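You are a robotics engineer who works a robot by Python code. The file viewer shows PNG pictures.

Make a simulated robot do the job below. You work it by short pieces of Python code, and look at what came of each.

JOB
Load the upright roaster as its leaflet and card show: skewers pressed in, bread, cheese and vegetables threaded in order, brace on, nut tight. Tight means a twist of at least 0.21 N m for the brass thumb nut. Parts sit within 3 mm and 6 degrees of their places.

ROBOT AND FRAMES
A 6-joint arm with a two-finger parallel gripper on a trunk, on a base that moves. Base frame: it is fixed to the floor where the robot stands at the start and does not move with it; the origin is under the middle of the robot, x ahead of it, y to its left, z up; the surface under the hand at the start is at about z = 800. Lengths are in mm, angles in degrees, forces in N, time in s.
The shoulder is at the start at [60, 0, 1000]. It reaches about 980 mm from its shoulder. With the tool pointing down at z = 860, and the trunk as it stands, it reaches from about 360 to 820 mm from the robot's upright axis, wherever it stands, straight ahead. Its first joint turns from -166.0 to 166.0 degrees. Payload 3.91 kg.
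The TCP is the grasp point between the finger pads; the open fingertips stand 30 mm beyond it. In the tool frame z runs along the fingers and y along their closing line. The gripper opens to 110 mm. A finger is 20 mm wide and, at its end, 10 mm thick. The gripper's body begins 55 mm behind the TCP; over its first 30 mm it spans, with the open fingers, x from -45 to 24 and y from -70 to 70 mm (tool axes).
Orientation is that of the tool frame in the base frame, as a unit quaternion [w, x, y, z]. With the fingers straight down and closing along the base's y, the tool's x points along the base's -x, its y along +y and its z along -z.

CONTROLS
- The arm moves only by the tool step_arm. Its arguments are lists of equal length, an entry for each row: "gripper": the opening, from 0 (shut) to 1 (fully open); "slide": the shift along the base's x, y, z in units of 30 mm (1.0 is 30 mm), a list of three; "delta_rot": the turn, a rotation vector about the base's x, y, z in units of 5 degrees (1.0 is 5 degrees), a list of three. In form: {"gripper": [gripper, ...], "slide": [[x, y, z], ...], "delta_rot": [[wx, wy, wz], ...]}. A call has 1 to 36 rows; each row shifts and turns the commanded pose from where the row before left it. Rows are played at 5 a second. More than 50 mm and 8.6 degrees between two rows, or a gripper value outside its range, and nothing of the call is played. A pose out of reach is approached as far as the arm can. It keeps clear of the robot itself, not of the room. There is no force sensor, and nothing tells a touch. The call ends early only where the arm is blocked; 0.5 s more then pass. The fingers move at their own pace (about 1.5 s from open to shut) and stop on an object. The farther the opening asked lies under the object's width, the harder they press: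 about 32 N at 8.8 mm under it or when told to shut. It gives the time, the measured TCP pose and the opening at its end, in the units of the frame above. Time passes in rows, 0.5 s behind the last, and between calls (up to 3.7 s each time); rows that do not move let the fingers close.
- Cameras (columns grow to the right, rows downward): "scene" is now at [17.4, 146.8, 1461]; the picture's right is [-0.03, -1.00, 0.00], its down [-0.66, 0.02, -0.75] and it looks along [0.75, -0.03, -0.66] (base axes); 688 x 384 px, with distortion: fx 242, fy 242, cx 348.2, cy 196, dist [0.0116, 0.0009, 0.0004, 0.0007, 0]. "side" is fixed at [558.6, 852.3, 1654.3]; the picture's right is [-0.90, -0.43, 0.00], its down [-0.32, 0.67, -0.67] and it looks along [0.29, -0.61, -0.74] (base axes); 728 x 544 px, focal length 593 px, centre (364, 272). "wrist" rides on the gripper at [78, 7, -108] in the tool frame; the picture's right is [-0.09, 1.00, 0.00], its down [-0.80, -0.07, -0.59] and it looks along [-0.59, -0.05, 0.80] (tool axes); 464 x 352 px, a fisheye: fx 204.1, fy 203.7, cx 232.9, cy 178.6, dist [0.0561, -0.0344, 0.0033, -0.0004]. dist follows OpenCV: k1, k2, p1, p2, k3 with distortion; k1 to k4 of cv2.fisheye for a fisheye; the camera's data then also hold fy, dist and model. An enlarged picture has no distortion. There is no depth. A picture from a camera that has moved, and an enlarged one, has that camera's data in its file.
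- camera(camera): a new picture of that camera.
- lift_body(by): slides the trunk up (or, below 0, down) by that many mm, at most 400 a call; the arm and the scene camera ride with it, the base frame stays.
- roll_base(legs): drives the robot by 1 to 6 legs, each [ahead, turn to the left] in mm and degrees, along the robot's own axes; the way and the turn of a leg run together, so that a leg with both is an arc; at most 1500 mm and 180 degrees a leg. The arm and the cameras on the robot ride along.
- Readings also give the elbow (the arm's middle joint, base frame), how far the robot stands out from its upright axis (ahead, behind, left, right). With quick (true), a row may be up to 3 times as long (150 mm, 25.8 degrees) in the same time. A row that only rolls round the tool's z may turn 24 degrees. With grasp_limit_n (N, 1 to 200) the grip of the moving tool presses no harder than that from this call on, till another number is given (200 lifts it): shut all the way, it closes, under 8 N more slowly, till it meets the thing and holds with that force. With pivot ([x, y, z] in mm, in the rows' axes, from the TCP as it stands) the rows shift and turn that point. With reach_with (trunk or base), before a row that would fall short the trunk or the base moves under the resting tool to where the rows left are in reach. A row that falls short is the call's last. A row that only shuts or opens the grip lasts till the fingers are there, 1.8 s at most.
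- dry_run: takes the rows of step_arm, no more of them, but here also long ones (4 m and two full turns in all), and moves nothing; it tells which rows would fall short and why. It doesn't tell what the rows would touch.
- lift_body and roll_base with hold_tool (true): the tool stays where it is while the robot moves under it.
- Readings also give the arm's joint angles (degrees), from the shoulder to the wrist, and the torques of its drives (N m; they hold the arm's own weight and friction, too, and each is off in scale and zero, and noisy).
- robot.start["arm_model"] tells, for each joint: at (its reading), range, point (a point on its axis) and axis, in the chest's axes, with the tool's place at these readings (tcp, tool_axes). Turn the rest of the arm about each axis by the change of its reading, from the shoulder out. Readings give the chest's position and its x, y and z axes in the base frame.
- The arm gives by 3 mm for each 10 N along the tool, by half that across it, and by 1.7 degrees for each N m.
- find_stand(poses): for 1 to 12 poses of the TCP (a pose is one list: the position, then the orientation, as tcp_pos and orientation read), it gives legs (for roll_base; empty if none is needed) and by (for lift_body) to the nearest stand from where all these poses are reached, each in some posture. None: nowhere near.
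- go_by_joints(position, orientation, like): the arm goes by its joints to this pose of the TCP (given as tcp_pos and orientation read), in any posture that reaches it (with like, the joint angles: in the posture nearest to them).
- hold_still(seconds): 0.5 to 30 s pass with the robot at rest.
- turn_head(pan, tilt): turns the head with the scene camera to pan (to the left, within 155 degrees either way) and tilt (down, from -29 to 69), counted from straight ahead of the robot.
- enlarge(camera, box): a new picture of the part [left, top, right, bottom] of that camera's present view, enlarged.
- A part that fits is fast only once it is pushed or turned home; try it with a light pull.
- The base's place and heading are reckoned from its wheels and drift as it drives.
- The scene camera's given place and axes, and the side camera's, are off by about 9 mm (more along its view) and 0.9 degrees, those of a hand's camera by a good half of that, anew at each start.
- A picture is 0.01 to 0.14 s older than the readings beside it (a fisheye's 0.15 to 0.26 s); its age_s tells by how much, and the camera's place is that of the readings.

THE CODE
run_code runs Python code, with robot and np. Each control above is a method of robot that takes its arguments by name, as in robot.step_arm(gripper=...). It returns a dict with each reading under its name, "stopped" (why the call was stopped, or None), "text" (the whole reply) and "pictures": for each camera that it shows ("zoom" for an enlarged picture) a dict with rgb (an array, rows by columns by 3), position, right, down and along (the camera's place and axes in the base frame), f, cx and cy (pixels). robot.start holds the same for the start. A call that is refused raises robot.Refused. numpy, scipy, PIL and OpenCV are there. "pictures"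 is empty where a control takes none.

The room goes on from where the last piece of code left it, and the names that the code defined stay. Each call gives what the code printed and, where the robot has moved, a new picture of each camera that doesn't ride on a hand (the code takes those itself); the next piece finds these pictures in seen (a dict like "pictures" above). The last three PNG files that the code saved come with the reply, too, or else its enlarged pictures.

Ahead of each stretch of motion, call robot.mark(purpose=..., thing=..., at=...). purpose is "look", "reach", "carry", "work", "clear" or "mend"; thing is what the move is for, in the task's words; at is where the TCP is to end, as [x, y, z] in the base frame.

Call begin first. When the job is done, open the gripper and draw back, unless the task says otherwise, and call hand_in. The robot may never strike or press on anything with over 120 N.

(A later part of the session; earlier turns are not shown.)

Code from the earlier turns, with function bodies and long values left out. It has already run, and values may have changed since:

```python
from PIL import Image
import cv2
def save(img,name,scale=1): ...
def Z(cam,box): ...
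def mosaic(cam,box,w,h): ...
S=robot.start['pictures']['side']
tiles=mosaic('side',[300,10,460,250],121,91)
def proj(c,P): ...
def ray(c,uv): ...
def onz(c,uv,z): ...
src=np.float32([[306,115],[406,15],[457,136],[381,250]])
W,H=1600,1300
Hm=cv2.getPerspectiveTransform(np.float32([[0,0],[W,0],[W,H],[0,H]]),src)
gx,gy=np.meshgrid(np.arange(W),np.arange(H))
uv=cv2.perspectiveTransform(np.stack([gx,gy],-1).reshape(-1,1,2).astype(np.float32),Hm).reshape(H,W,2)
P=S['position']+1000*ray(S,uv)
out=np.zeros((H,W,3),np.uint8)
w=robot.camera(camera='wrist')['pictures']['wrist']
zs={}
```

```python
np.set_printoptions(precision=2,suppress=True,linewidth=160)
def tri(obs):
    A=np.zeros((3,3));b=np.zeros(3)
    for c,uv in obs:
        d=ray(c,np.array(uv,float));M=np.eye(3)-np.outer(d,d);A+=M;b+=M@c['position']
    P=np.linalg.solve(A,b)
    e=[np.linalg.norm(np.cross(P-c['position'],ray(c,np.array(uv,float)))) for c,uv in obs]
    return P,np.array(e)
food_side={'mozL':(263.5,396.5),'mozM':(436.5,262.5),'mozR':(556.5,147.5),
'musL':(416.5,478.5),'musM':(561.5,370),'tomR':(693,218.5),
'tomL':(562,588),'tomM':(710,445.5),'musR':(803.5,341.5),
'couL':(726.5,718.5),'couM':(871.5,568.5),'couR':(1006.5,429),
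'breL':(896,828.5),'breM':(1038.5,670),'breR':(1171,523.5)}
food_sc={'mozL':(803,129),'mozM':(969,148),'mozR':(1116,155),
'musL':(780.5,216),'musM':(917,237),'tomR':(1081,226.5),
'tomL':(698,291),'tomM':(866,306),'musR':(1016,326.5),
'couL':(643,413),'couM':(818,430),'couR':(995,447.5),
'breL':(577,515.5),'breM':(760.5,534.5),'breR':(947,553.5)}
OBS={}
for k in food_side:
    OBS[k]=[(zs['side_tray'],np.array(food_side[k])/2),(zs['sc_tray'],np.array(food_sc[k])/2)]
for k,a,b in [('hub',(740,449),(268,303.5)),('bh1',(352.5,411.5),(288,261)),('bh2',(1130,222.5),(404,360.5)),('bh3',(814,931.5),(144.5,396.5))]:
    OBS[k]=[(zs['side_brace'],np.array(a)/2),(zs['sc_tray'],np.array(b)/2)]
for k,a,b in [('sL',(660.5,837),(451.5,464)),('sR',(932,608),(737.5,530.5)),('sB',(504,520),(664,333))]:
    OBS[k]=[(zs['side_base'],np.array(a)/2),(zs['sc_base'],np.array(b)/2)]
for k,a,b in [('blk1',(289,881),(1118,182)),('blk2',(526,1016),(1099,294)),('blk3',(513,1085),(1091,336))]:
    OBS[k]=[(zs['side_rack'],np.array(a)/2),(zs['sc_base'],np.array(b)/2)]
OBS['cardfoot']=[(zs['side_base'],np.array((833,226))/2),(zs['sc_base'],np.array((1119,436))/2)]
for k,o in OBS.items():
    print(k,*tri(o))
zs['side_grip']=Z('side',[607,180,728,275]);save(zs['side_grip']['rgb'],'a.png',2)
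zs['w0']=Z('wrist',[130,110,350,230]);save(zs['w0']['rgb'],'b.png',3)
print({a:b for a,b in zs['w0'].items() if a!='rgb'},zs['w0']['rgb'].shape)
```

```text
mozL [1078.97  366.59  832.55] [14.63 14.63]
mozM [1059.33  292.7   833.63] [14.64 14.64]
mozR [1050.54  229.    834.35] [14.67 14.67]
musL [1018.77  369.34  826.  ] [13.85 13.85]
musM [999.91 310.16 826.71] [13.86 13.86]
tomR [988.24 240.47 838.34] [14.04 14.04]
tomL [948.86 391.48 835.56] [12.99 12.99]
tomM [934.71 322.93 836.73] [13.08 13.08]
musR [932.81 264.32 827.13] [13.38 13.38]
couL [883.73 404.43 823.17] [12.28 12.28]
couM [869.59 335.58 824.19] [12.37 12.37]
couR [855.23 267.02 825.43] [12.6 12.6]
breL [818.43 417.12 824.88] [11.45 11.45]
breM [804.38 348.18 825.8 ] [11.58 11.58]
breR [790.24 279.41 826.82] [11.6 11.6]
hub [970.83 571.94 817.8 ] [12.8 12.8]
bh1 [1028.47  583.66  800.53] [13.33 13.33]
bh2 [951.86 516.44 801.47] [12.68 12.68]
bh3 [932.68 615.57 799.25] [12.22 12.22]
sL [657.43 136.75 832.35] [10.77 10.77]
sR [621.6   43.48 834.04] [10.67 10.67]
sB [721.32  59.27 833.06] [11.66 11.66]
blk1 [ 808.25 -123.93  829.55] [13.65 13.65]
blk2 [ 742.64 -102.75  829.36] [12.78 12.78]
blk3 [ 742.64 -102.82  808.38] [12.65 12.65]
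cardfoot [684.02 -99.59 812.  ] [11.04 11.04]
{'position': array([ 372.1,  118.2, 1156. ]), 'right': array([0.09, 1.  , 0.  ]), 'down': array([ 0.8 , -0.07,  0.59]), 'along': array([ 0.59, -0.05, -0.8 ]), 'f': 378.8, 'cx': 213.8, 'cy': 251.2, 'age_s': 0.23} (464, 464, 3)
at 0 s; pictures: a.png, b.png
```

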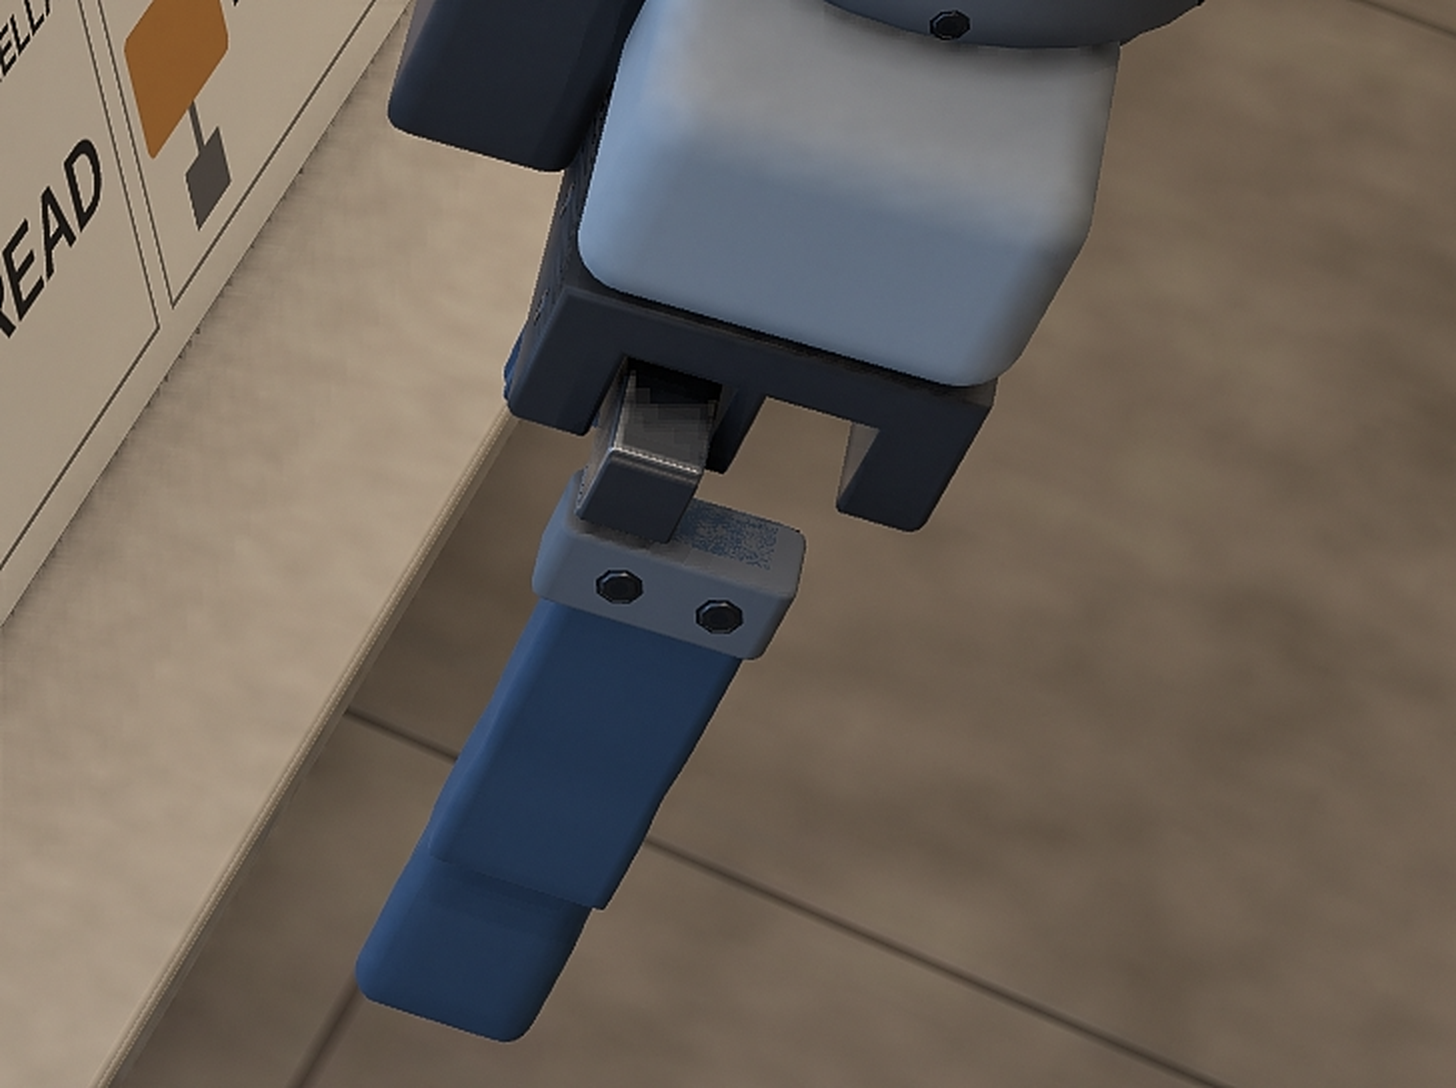

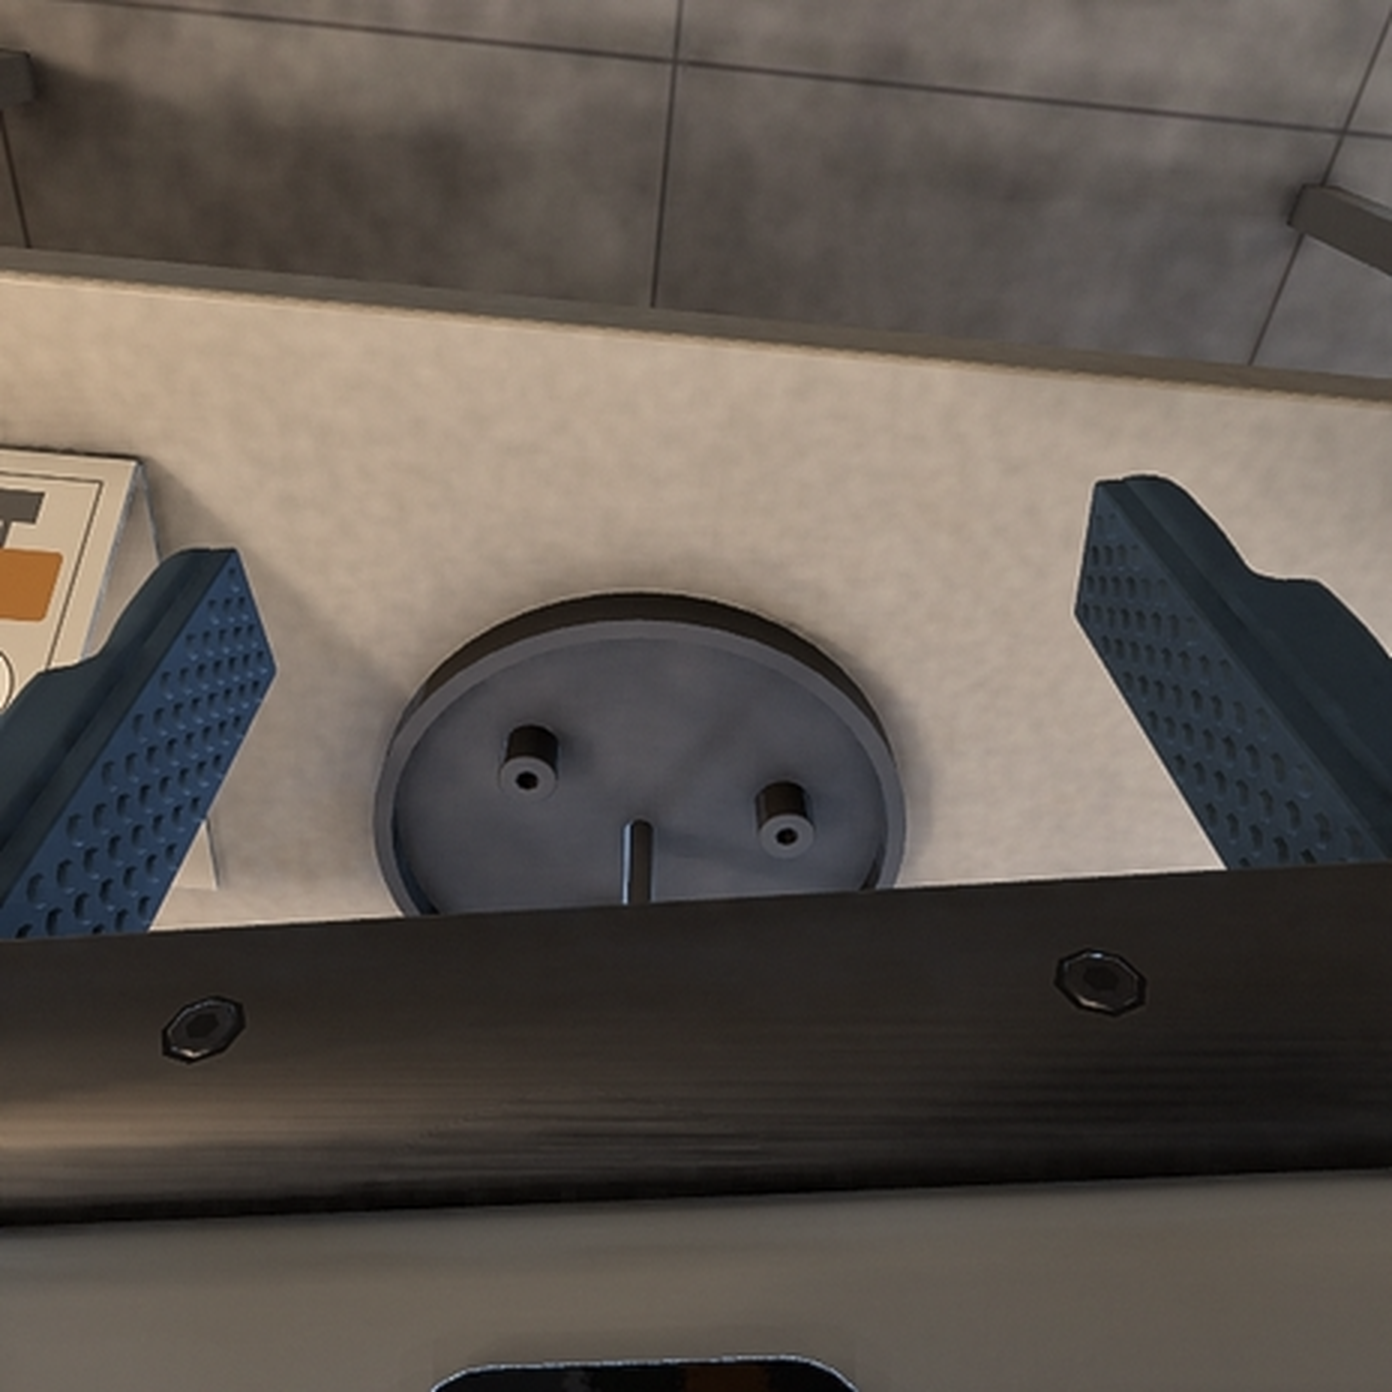

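```python
from scipy.spatial.transform import Rotation as Rot
from scipy.optimize import least_squares
def q2R(q): return Rot.from_quat([q[1],q[2],q[3],q[0]]).as_matrix()
def R2q(R):
    q=Rot.from_matrix(R).as_quat();return [q[3],q[0],q[1],q[2]]
r0=robot.start
pose0=(np.array(r0['tcp_pos']),q2R(r0['orientation']))
def camR(c):
    R=np.stack([c['right'],c['down'],c['along']],1)
    U,_,V=np.linalg.svd(R);return U@V
def corr(c,p,off=None):
    R=camR(c);R2=R@Rot.from_rotvec(np.radians(p[3:6])).as_matrix();pos=c['position']+R@p[:3]
    if off is not None:
        Rz=Rot.from_euler('z',off[2],degrees=True).as_matrix();R2=Rz@R2;pos=Rz@pos+np.array([off[0],off[1],0])
    d={k:v for k,v in c.items() if k!='rgb'};d.update(position=pos,right=R2[:,0],down=R2[:,1],along=R2[:,2]);return d
# observation list: (camname, cam, uv, pointname, pose or None, sigma)
OB=[]
def nm(c):
    return 'side' if abs(c['position'][2]-1654.3)<0.2 else ('scene' if c['position'][2]>1400 else 'wrist')
for k,o in OBS.items():
    for c,uv in o: OB.append((nm(c),c,np.array(uv),k,None,0.6))
def add(cam,c,uv,k,pose=None,s=0.6,sc=2): OB.append((cam,c,np.array(uv,float)/sc,k,pose,s))
add('wrist',zs['w0'],(527,779),'sR',sc=3);add('wrist',zs['w0'],(787,835),'sL',sc=3)
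for k,uv in [('tA-',(235,549)),('tB-',(275,670)),('tA+',(1095,482)),('tB+',(1075,612)),('sc2-',(203,1028)),('sc2+',(1101,982))]:
    add('wrist',zs['w0'],uv,k,pose0,1.0,3)
add('wrist',w,(218,449),'sc1-',pose0,0.6);add('wrist',w,(732,421),'sc1+',pose0,0.6)
for k,uv in [('tA+',(356,558)),('tA-',(840,546)),('sc1+',(389,288)),('sc2+',(490,286)),('sc2-',(738,281)),('sc1-',(840,278.5))]:
    add('scene',zs['sc_base'],uv,k,pose0,1.0)
add('side',zs['side_grip'],(619,586),'fsB',pose0);add('side',zs['side_grip'],(719,616),'fsA',pose0)
add('side',zs['side_grip'],(352,993),'toB',pose0,3);add('side',zs['side_grip'],(523,1048),'toA',pose0,3)
for k,uv in [('k1t',(623,262)),('k2t',(783,149)),('k3t',(935,44)),('k1c',(517,814)),('k2c',(665,699)),('k3c',(808,590)),('nut',(715,385))]:
    add('side',zs['side_rack'],uv,k)
for k,uv in [('postT',(841,65)),('postS',(810,189)),('postB',(686,708))]:
    add('side',zs['side_base'],uv,k)
add('scene',zs['sc_base'],(616,483),'postB',s=2)
PT={k:tri(o)[0] for k,o in OBS.items()}
PT.update({'tA-':[10,-55,30],'tB-':[-10,-55,30],'tA+':[10,55,30],'tB+':[-10,55,30],'sc2-':[24,-25,-60],'sc2+':[24,25,-60],'sc1-':[24,-45,-60],'sc1+':[24,45,-60],
 'fsA':[6,70,-45],'fsB':[-6,70,-45],'toA':[10,65,30],'toB':[-10,65,30],'k1t':[770,-130,970],'k2t':[760,-180,970],'k3t':[750,-230,970],'k1c':[770,-130,840],'k2c':[760,-180,840],'k3c':[750,-230,840],'nut':[860,-300,820],'postT':[667,80,980],'postS':[667,80,950],'postB':[667,80,810]})
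PT={k:np.array(v,float) for k,v in PT.items()}
def cons0(P):
    r=[]
    for g in [['mozL','mozM','mozR'],['musL','musM','musR'],['tomL','tomM','tomR'],['couL','couM','couR'],['breL','breM','breR'],['bh1','bh2','bh3'],['sL','sR','sB'],['blk1','blk2'],['k1t','k2t','k3t'],['k1c','k2c','k3c']]:
        for a in g[1:]: r.append((P[a][2]-P[g[0]][2])/0.15)
    for a,b in [('blk2','blk3'),('postT','postB'),('postS','postB'),('k1t','k1c'),('k2t','k2c'),('k3t','k3c')]:
        r+=list((P[a][:2]-P[b][:2])/(0.2 if a[0]!='k' else 0.7))
    r+=list(((P['sL']+P['sR']+P['sB'])/3-P['postB'])[:2]/0.2)
    r+=list(((P['bh1']+P['bh2']+P['bh3'])/3-P['hub'])[:2]/0.2)
    r.append((P['blk3'][2]-800)/3)
    r.append((P['bh1'][2]-P['blk3'][2]-2.5)/1)
    r.append((P['k1c'][2]-P['blk1'][2]-14)/1)
    r.append((P['nut'][2]-P['blk3'][2]-17)/2)
    for k,v in {'tA-':[10,-54.9,30],'tB-':[-10,-54.9,30],'tA+':[10,54.9,30],'tB+':[-10,54.9,30]}.items():
        r+=list((P[k]-v)/0.5)
    for k,v in {'toA':[10,65,30],'toB':[-10,65,30]}.items(): r+=list((P[k]-v)/1.0)
    for a in ['sc1','sc2']:
        r+=list((P[a+'+']*[1,-1,1]-P[a+'-'])/0.1)
    r+=list((P['sc1+']-P['sc2+'])[[0,2]]/0.1)
    r+=list((P['fsA']*[-1,1,1]-P['fsB'])/0.1); r.append((P['fsA'][1]-70)/2)
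    return r
names=list(PT)
def unpack(x):
    C={'side':x[0:6],'scene':x[6:12],'wrist':x[12:18]}
    P={k:x[18+3*i:21+3*i] for i,k in enumerate(names)};return C,P
def res(x):
    C,P=unpack(x);r=[]
    for cam,c,uv,k,pose,s in OB:
        X=P[k] if pose is None else pose[0]+pose[1]@P[k]
        r+=list((proj(corr(c,C[cam]),X)-uv)/s)
    r+=cons0(P)
    for cam,f in [('side',1),('scene',1),('wrist',0.55)]:
        r+=list(C[cam]/(np.array([5,5,8,.6,.6,.6])*f))
    return np.array(r)
x0=np.concatenate([np.zeros(18)]+[PT[k] for k in names])
sol=least_squares(res,x0)
C,P=unpack(sol.x);print(sol.cost,C)
for k in names: print(k,P[k])
rr=sol.fun
for i,o in enumerate(OB):
    if np.abs(rr[2*i:2*i+2]).max()>1.2: print(o[0],o[3],rr[2*i:2*i+2])
```

```text
18.41513375643092 {'side': array([ 0.78,  6.72,  9.1 , -0.74, -0.12, -0.72]), 'scene': array([-0.  , -2.22,  2.85,  0.36, -0.16, -0.03]), 'wrist': array([-1.36,  1.86,  3.98, -0.24, -0.24, -0.3 ])}
mozL [1074.78  376.81  831.79]
mozM [1056.54  303.18  831.79]
mozR [1048.69  239.71  831.78]
musL [1015.16  379.28  825.4 ]
musM [997.33 320.33 825.4 ]
tomR [987.03 250.67 835.71]
tomL [945.52 400.98 835.7 ]
tomM [932.64 332.69 835.69]
musR [931.51 274.33 825.39]
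couL [880.99 413.54 823.59]
couM [867.96 345.   823.59]
couR [854.81 276.54 823.59]
breL [816.36 425.8  825.39]
breM [803.33 357.2  825.39]
breR [790.2  288.61 825.38]
hub [964.34 579.93 821.05]
bh1 [1020.92  591.85  803.81]
bh2 [946.41 525.05 803.81]
bh3 [925.74 622.98 803.79]
sL [660.36 145.05 828.43]
sR [625.79  51.1  828.46]
sB [724.47  68.03 828.41]
blk1 [ 813.05 -115.48  822.35]
blk2 [747.53 -94.69 822.35]
blk3 [747.5  -94.69 801.29]
cardfoot [688.95 -91.71 804.78]
tA- [  9.81 -55.08  29.93]
tB- [ -9.64 -55.17  30.1 ]
tA+ [ 9.69 55.33 29.94]
tB+ [-9.62 55.27 30.09]
sc2- [ 23.35 -25.02 -62.79]
sc2+ [ 23.34  25.02 -62.81]
sc1- [ 23.37 -45.69 -62.79]
sc1+ [ 23.35  45.68 -62.8 ]
fsA [  5.51  69.56 -47.37]
fsB [ -5.51  69.55 -47.37]
toA [10.19 64.88 29.83]
toB [-10.15  64.82  29.83]
k1t [ 769.09 -145.85  986.64]
k2t [ 751.08 -202.94  986.65]
k3t [ 732.85 -259.19  986.63]
k1c [ 769.23 -145.81  836.35]
k2c [ 751.26 -202.78  836.35]
k3c [ 732.85 -259.33  836.36]
nut [ 784.03 -358.3   818.29]
postT [ 670.09   88.03 1005.7 ]
postS [670.18  88.04 971.86]
postB [670.13  88.04 808.88]
side cardfoot [-0.37 -1.91]
scene cardfoot [-1.42  2.28]
at 0 s; pictures: none, as the robot has not moved
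```

```python
C0={k:v.copy() for k,v in C.items()};P0={k:v.copy() for k,v in P.items()}
Sc=corr(S,C['side'])
def board(bl,br,tl,tr):
    BL=onz(Sc,bl,803);BR=onz(Sc,br,803);e=(BR-BL)/np.linalg.norm(BR-BL)
    d=ray(Sc,tl);t=((BL-Sc['position'])@e)/(d@e);TL=Sc['position']+t*d
    d=ray(Sc,tr);t=((BR-Sc['position'])@e)/(d@e);TR=Sc['position']+t*d
    return BL,BR,TL,TR
print('card',board((588,252),(659,146),(551,110),(634,19)))
print('leaflet',board((381,250),(457,136),(306,115),(406,15)))
print('edge',onz(Sc,(445,543),801),onz(Sc,(590,305),801),onz(Sc,(16,383),801))
print('tray corners',[onz(Sc,np.array(u)/2/2.693+[165,225],812) for u in [(55,465),(560,42),(1385,520),(920,1068)]])
def Rtool(phi,tilt):
    # fingers point down, leaning by tilt toward azimuth phi; camera on the side opposite phi
    R0=np.diag([-1.,1,-1])
    return Rot.from_euler('z',phi,degrees=True).as_matrix()@Rot.from_euler('y',-tilt,degrees=True).as_matrix()@R0
print(Rtool(0,30))
poses=[]
def pp(p,phi,t,g=20):
    R=Rtool(phi,t);return list(np.array(p)-g*R[:,2])+R2q(R)
poses=[pp([1075,377,818],10,35),pp([964,580,815],30,35),pp([784,-358,812],-20,0),pp([626,51,853],-50,35),pp([724,68,853],-110,35),pp([724,68,1020],-110,35),pp([733,-259,950],-20,0),pp([660,145,853],-50,35),pp([670,88,1020],0,0)]
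print(robot.find_stand(poses=poses)['text'])
sc=robot.camera(camera='scene')['pictures']['scene'];save(sc['rgb'],'a.png',2)
```

```text
card (array([506.51, -58.78, 803.  ]), array([ 428.99, -476.97,  803.  ]), array([ 650.85,  -85.54, 1065.4 ]), array([ 577.9 , -504.57, 1062.07]))
leaflet (array([871.87, 115.29, 803.  ]), array([ 866.44, -303.4 ,  803.  ]), array([1021.14,  113.35, 1064.19]), array([1015.75, -305.34, 1061.85]))
edge [566.15 571.02 801.  ] [475.24  70.85 801.  ] [1278.27  644.37  801.  ]
tray corners [array([1131.34,  418.79,  812.  ]), array([1087.53,  178.69,  812.  ]), array([732.08, 247.59, 812.  ]), array([777.53, 484.7 , 812.  ])]
[[-0.87  0.    0.5 ]
 [ 0.    1.    0.  ]
 [-0.5   0.   -0.87]]
legs: [[375.0, 0.0]]
by: -200.0
at 0 s; pictures: scene, side, a.png
```

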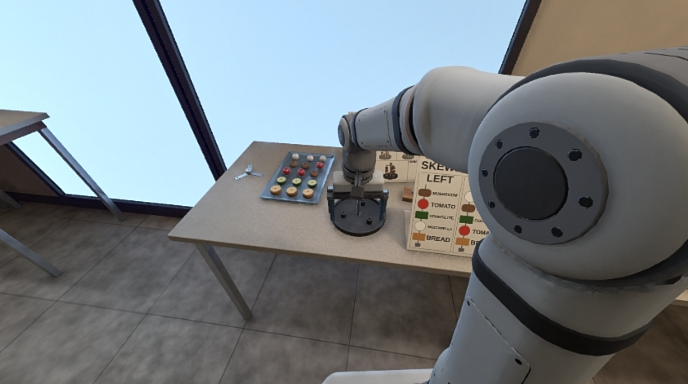

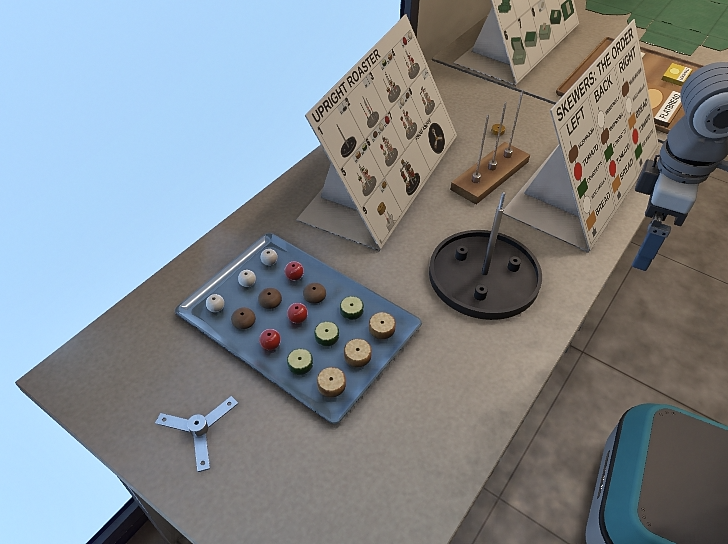

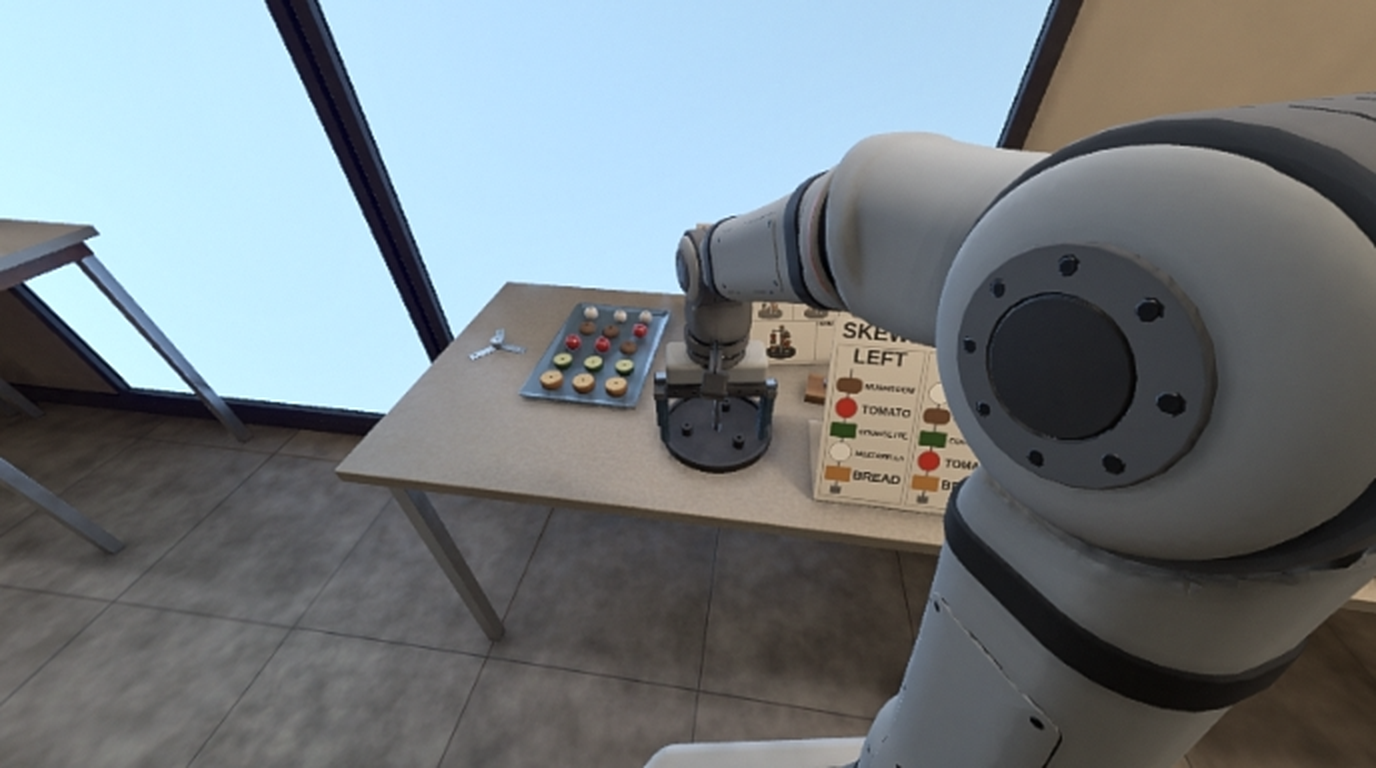

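```python
robot.mark(purpose='reach',thing='skewers (stand for the whole job)',at=[648,212,1049])
r=robot.roll_base(legs=[[116,53],[116,-53]])
print(r['text'])
r1=r
w=robot.camera(camera='wrist')['pictures']['wrist'];save(w['rgb'],'a.png',2)
```

```text
time_s: 5.6
tcp_pos: [652.9, 226.7, 1048.0]
orientation: [-0.001, -0.004, 1.0, 0.001]
grip_width: 109.8
joint angles: [-16.0, 3.4, 0.0, 115.1, 0.1, 61.6, 16.0]
joint torques: [-1.69, -13.99, 0.2, -10.53, 0.17, 0.04, 0.08]
elbow: [322.2, 129.5, 1395.7]
trunk travel left (down, up): [-425.0, 185.0]
robot x, y, heading: [205.5, 109.9, 0.6]
stands out: [500.0, 260.0, 263.0, 263.0]
chest position: [205.0, 111.4, 1000.8]
chest axes: [[1.0, 0.0084, -0.0002], [-0.0084, 1.0, 0.0], [0.0002, 0.0, 1.0]]
head pan, tilt: [-2.0, 41.2]
at 6 s; pictures: scene, side, a.png
```

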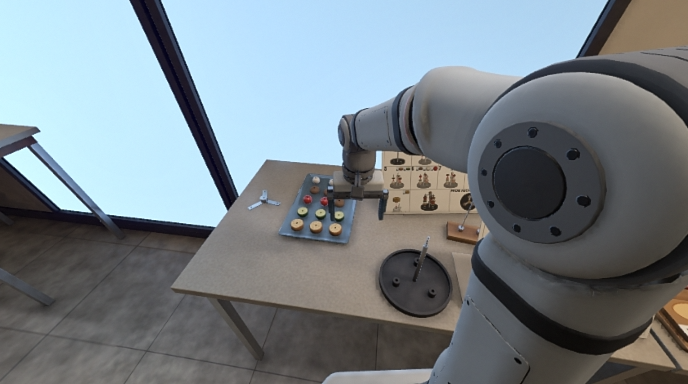

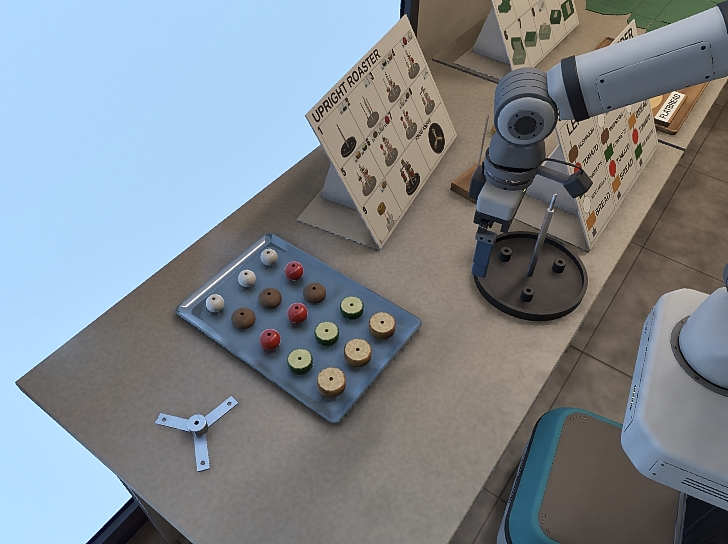

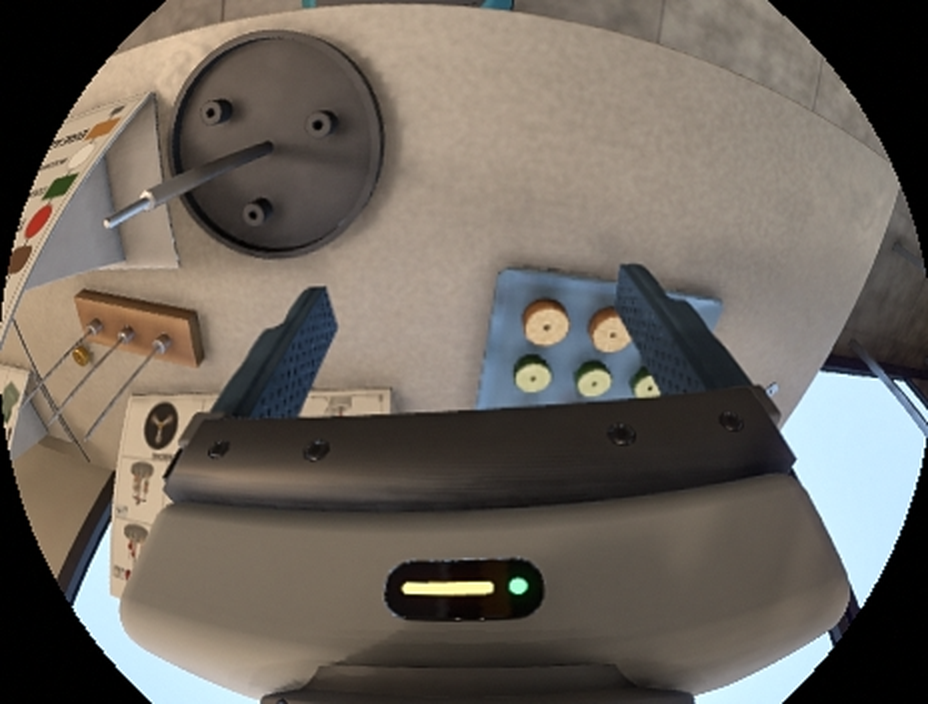

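```python
pose1=(np.array(r1['tcp_pos']),q2R(r1['orientation']))
zs['s1_base']=Z('side',[455,185,635,325]);save(zs['s1_base']['rgb'],'a.png',2)
zs['c1_base']=Z('scene',[345,215,530,320]);save(zs['c1_base']['rgb'],'b.png',2)
zs['w1_base']=Z('wrist',[35,5,205,190]);save(zs['w1_base']['rgb'],'c.png',3)
print({a:b for a,b in zs['w1_base'].items() if a!='rgb'})
```

```text
{'position': array([ 575.8,  232.8, 1156. ]), 'right': array([ 0.08,  1.  , -0.  ]), 'down': array([ 0.8 , -0.06,  0.59]), 'along': array([ 0.59, -0.05, -0.81]), 'f': 208.5, 'cx': 447.0, 'cy': 447.0, 'age_s': 0.243}
at 6 s; pictures: a.png, b.png, c.png
```

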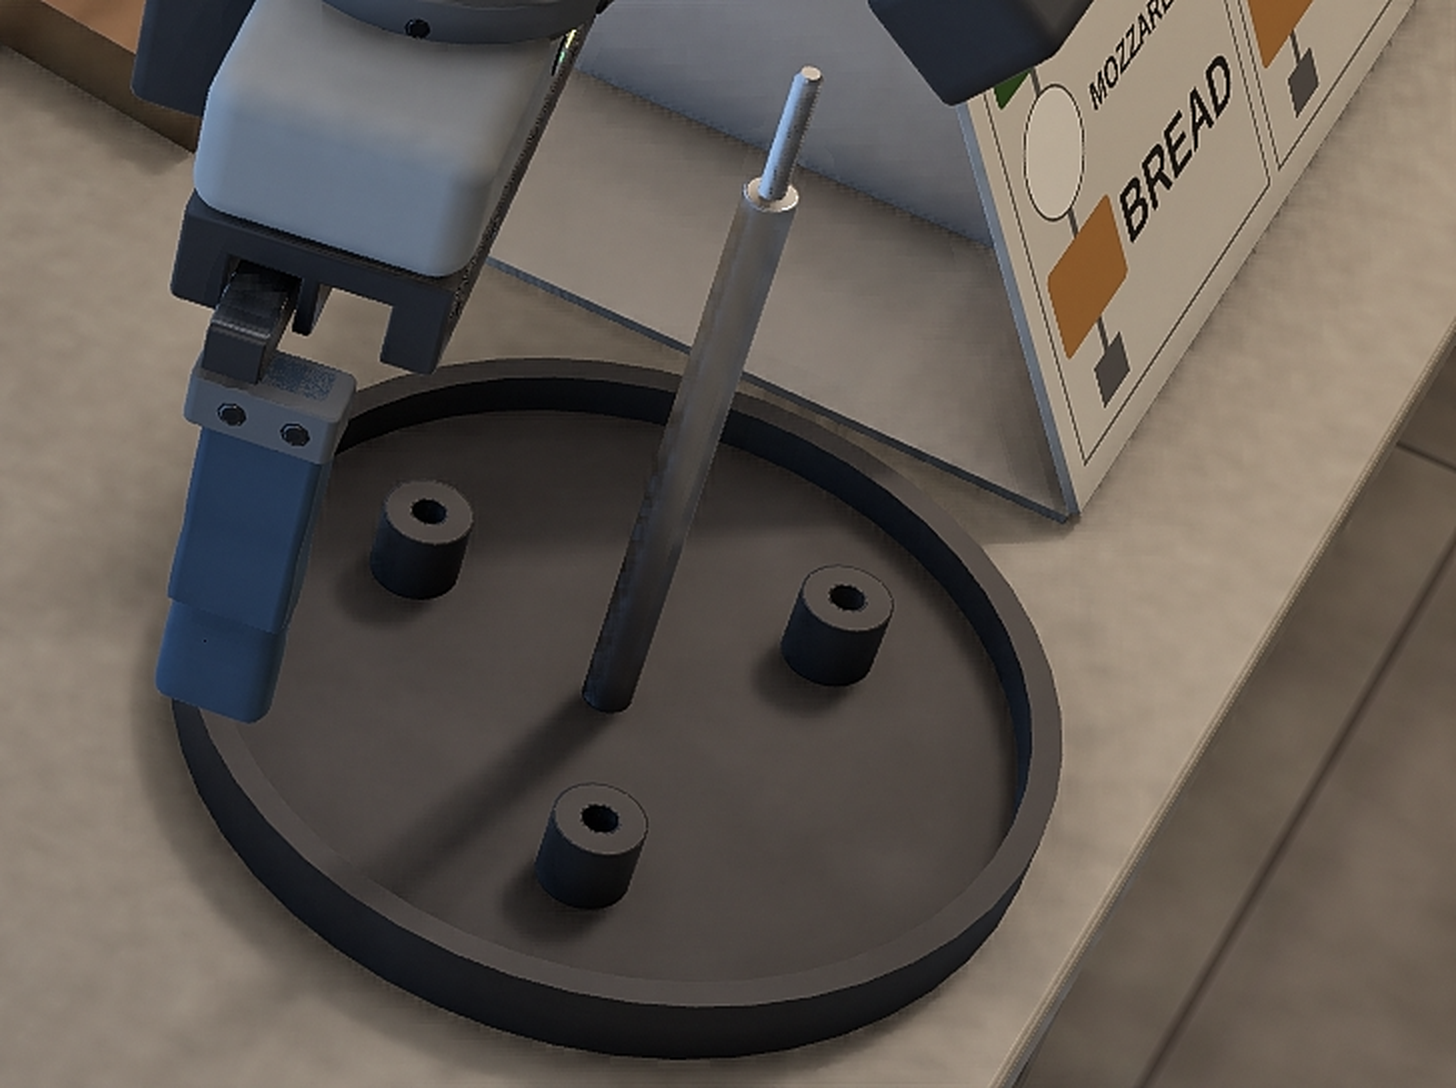

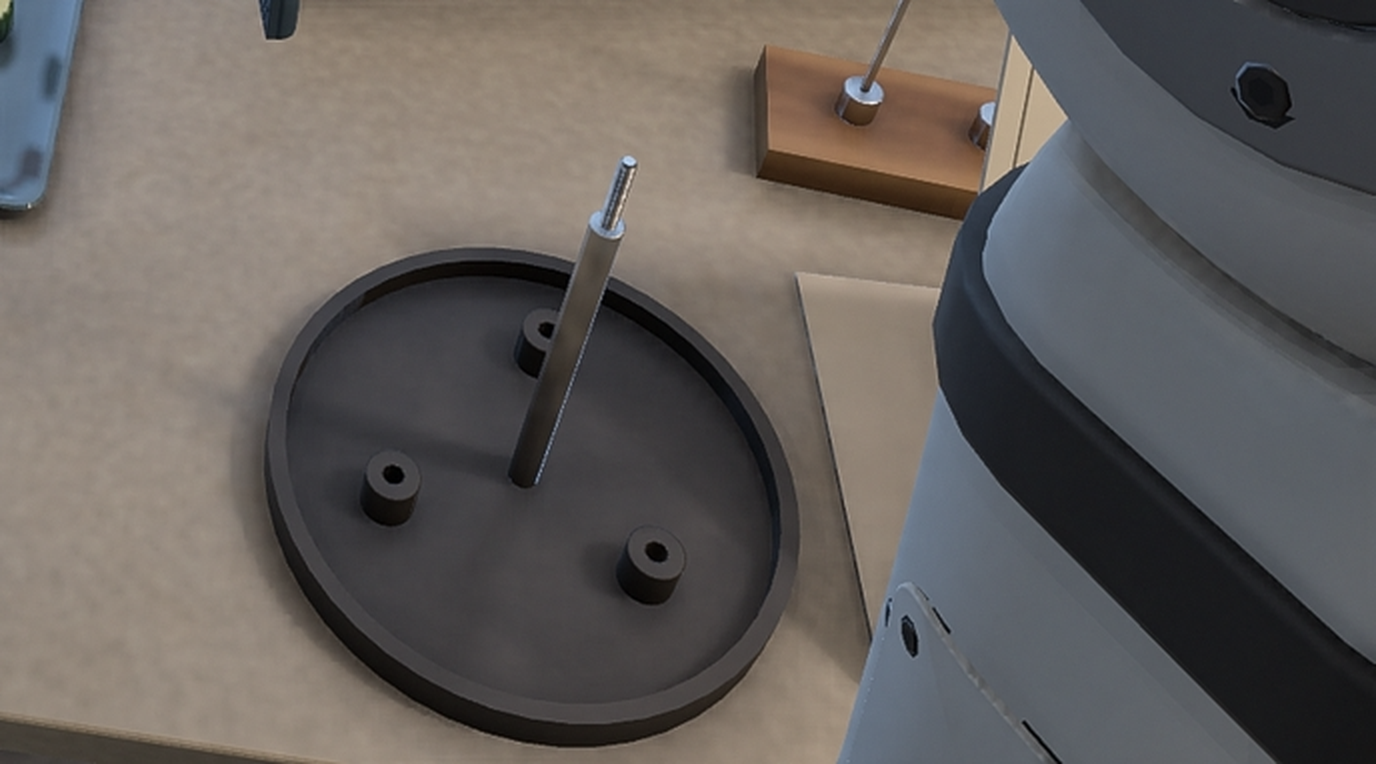

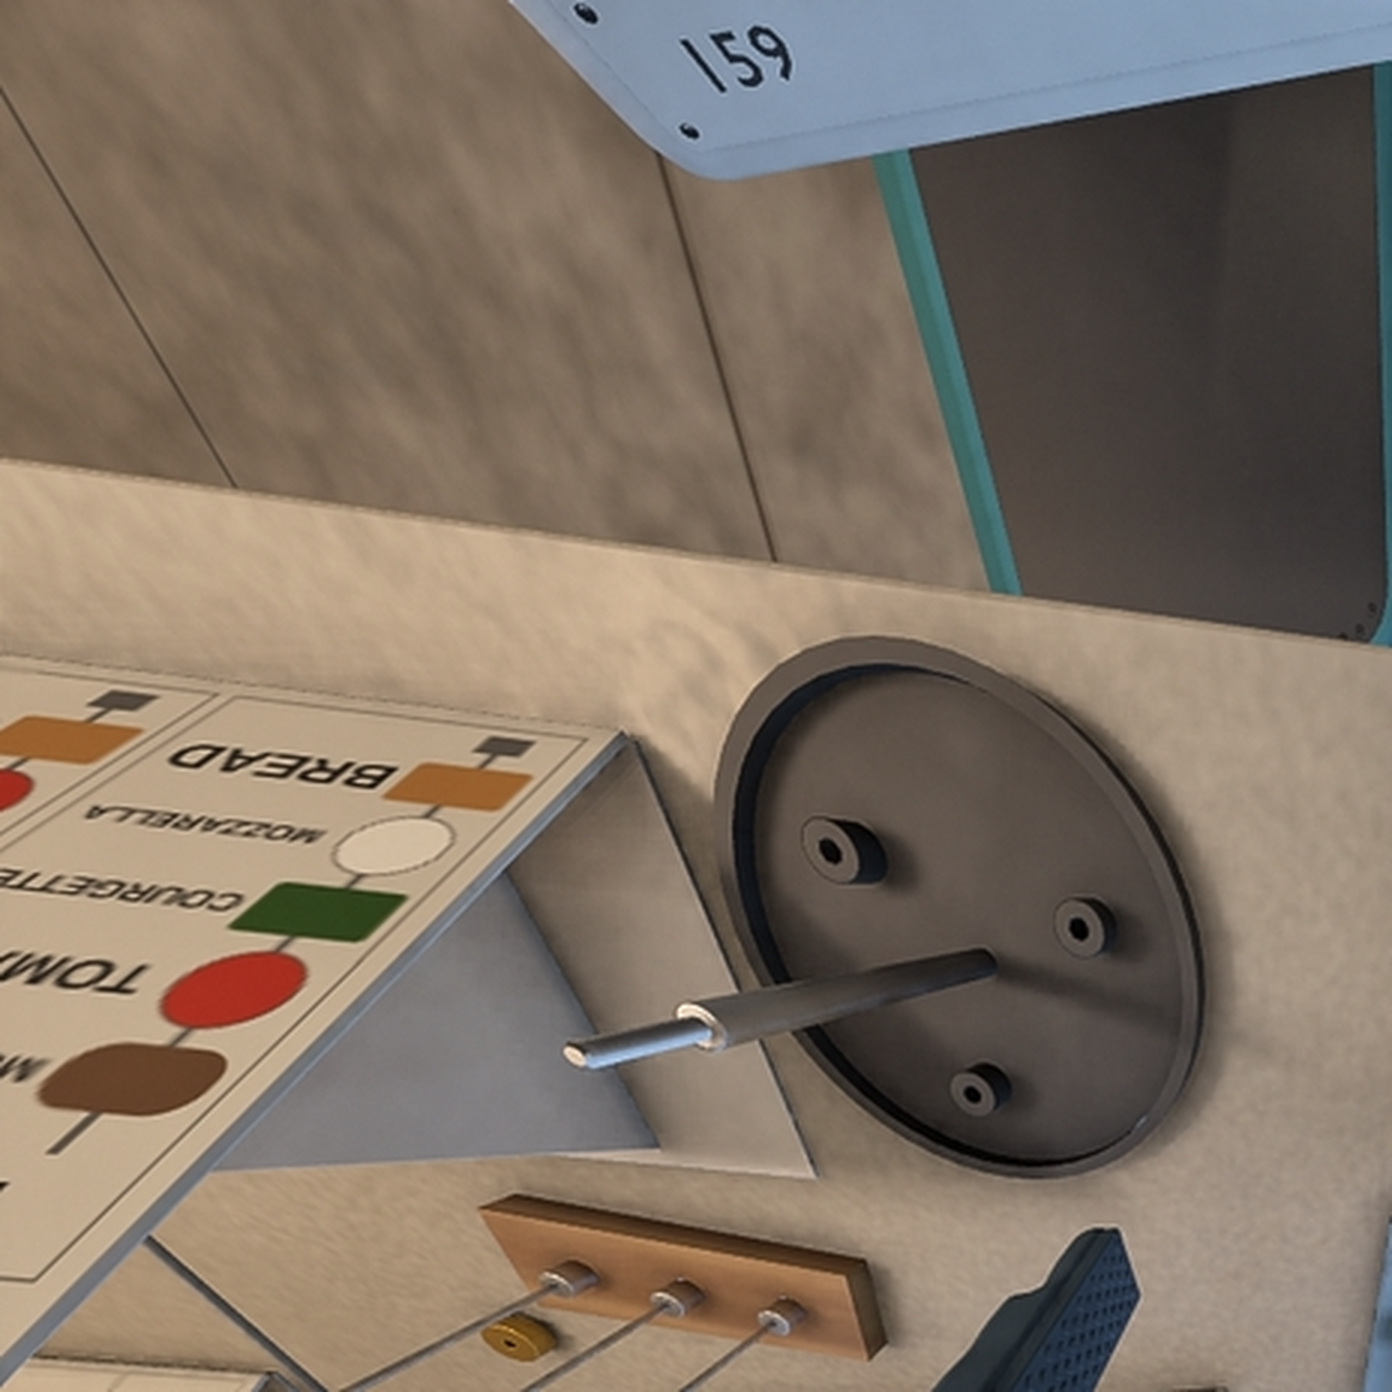

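```python
zs['c1_tray']=Z('scene',[240,165,395,250]);save(zs['c1_tray']['rgb'],'a.png',2)
zs['w1_tray']=Z('wrist',[225,120,345,215]);save(zs['w1_tray']['rgb'],'b.png',2)
zs['w1_rack']=Z('wrist',[5,135,115,230]);save(zs['w1_rack']['rgb'],'c.png',2)
print({a:b for a,b in zs['w1_rack'].items() if a!='rgb'})
```

```text
{'position': array([ 575.8,  232.8, 1156. ]), 'right': array([ 0.08,  1.  , -0.  ]), 'down': array([ 0.8 , -0.06,  0.59]), 'along': array([ 0.59, -0.05, -0.81]), 'f': 183.7, 'cx': 393.8, 'cy': 69.9, 'age_s': 0.243}
at 6 s; pictures: a.png, b.png, c.png
```

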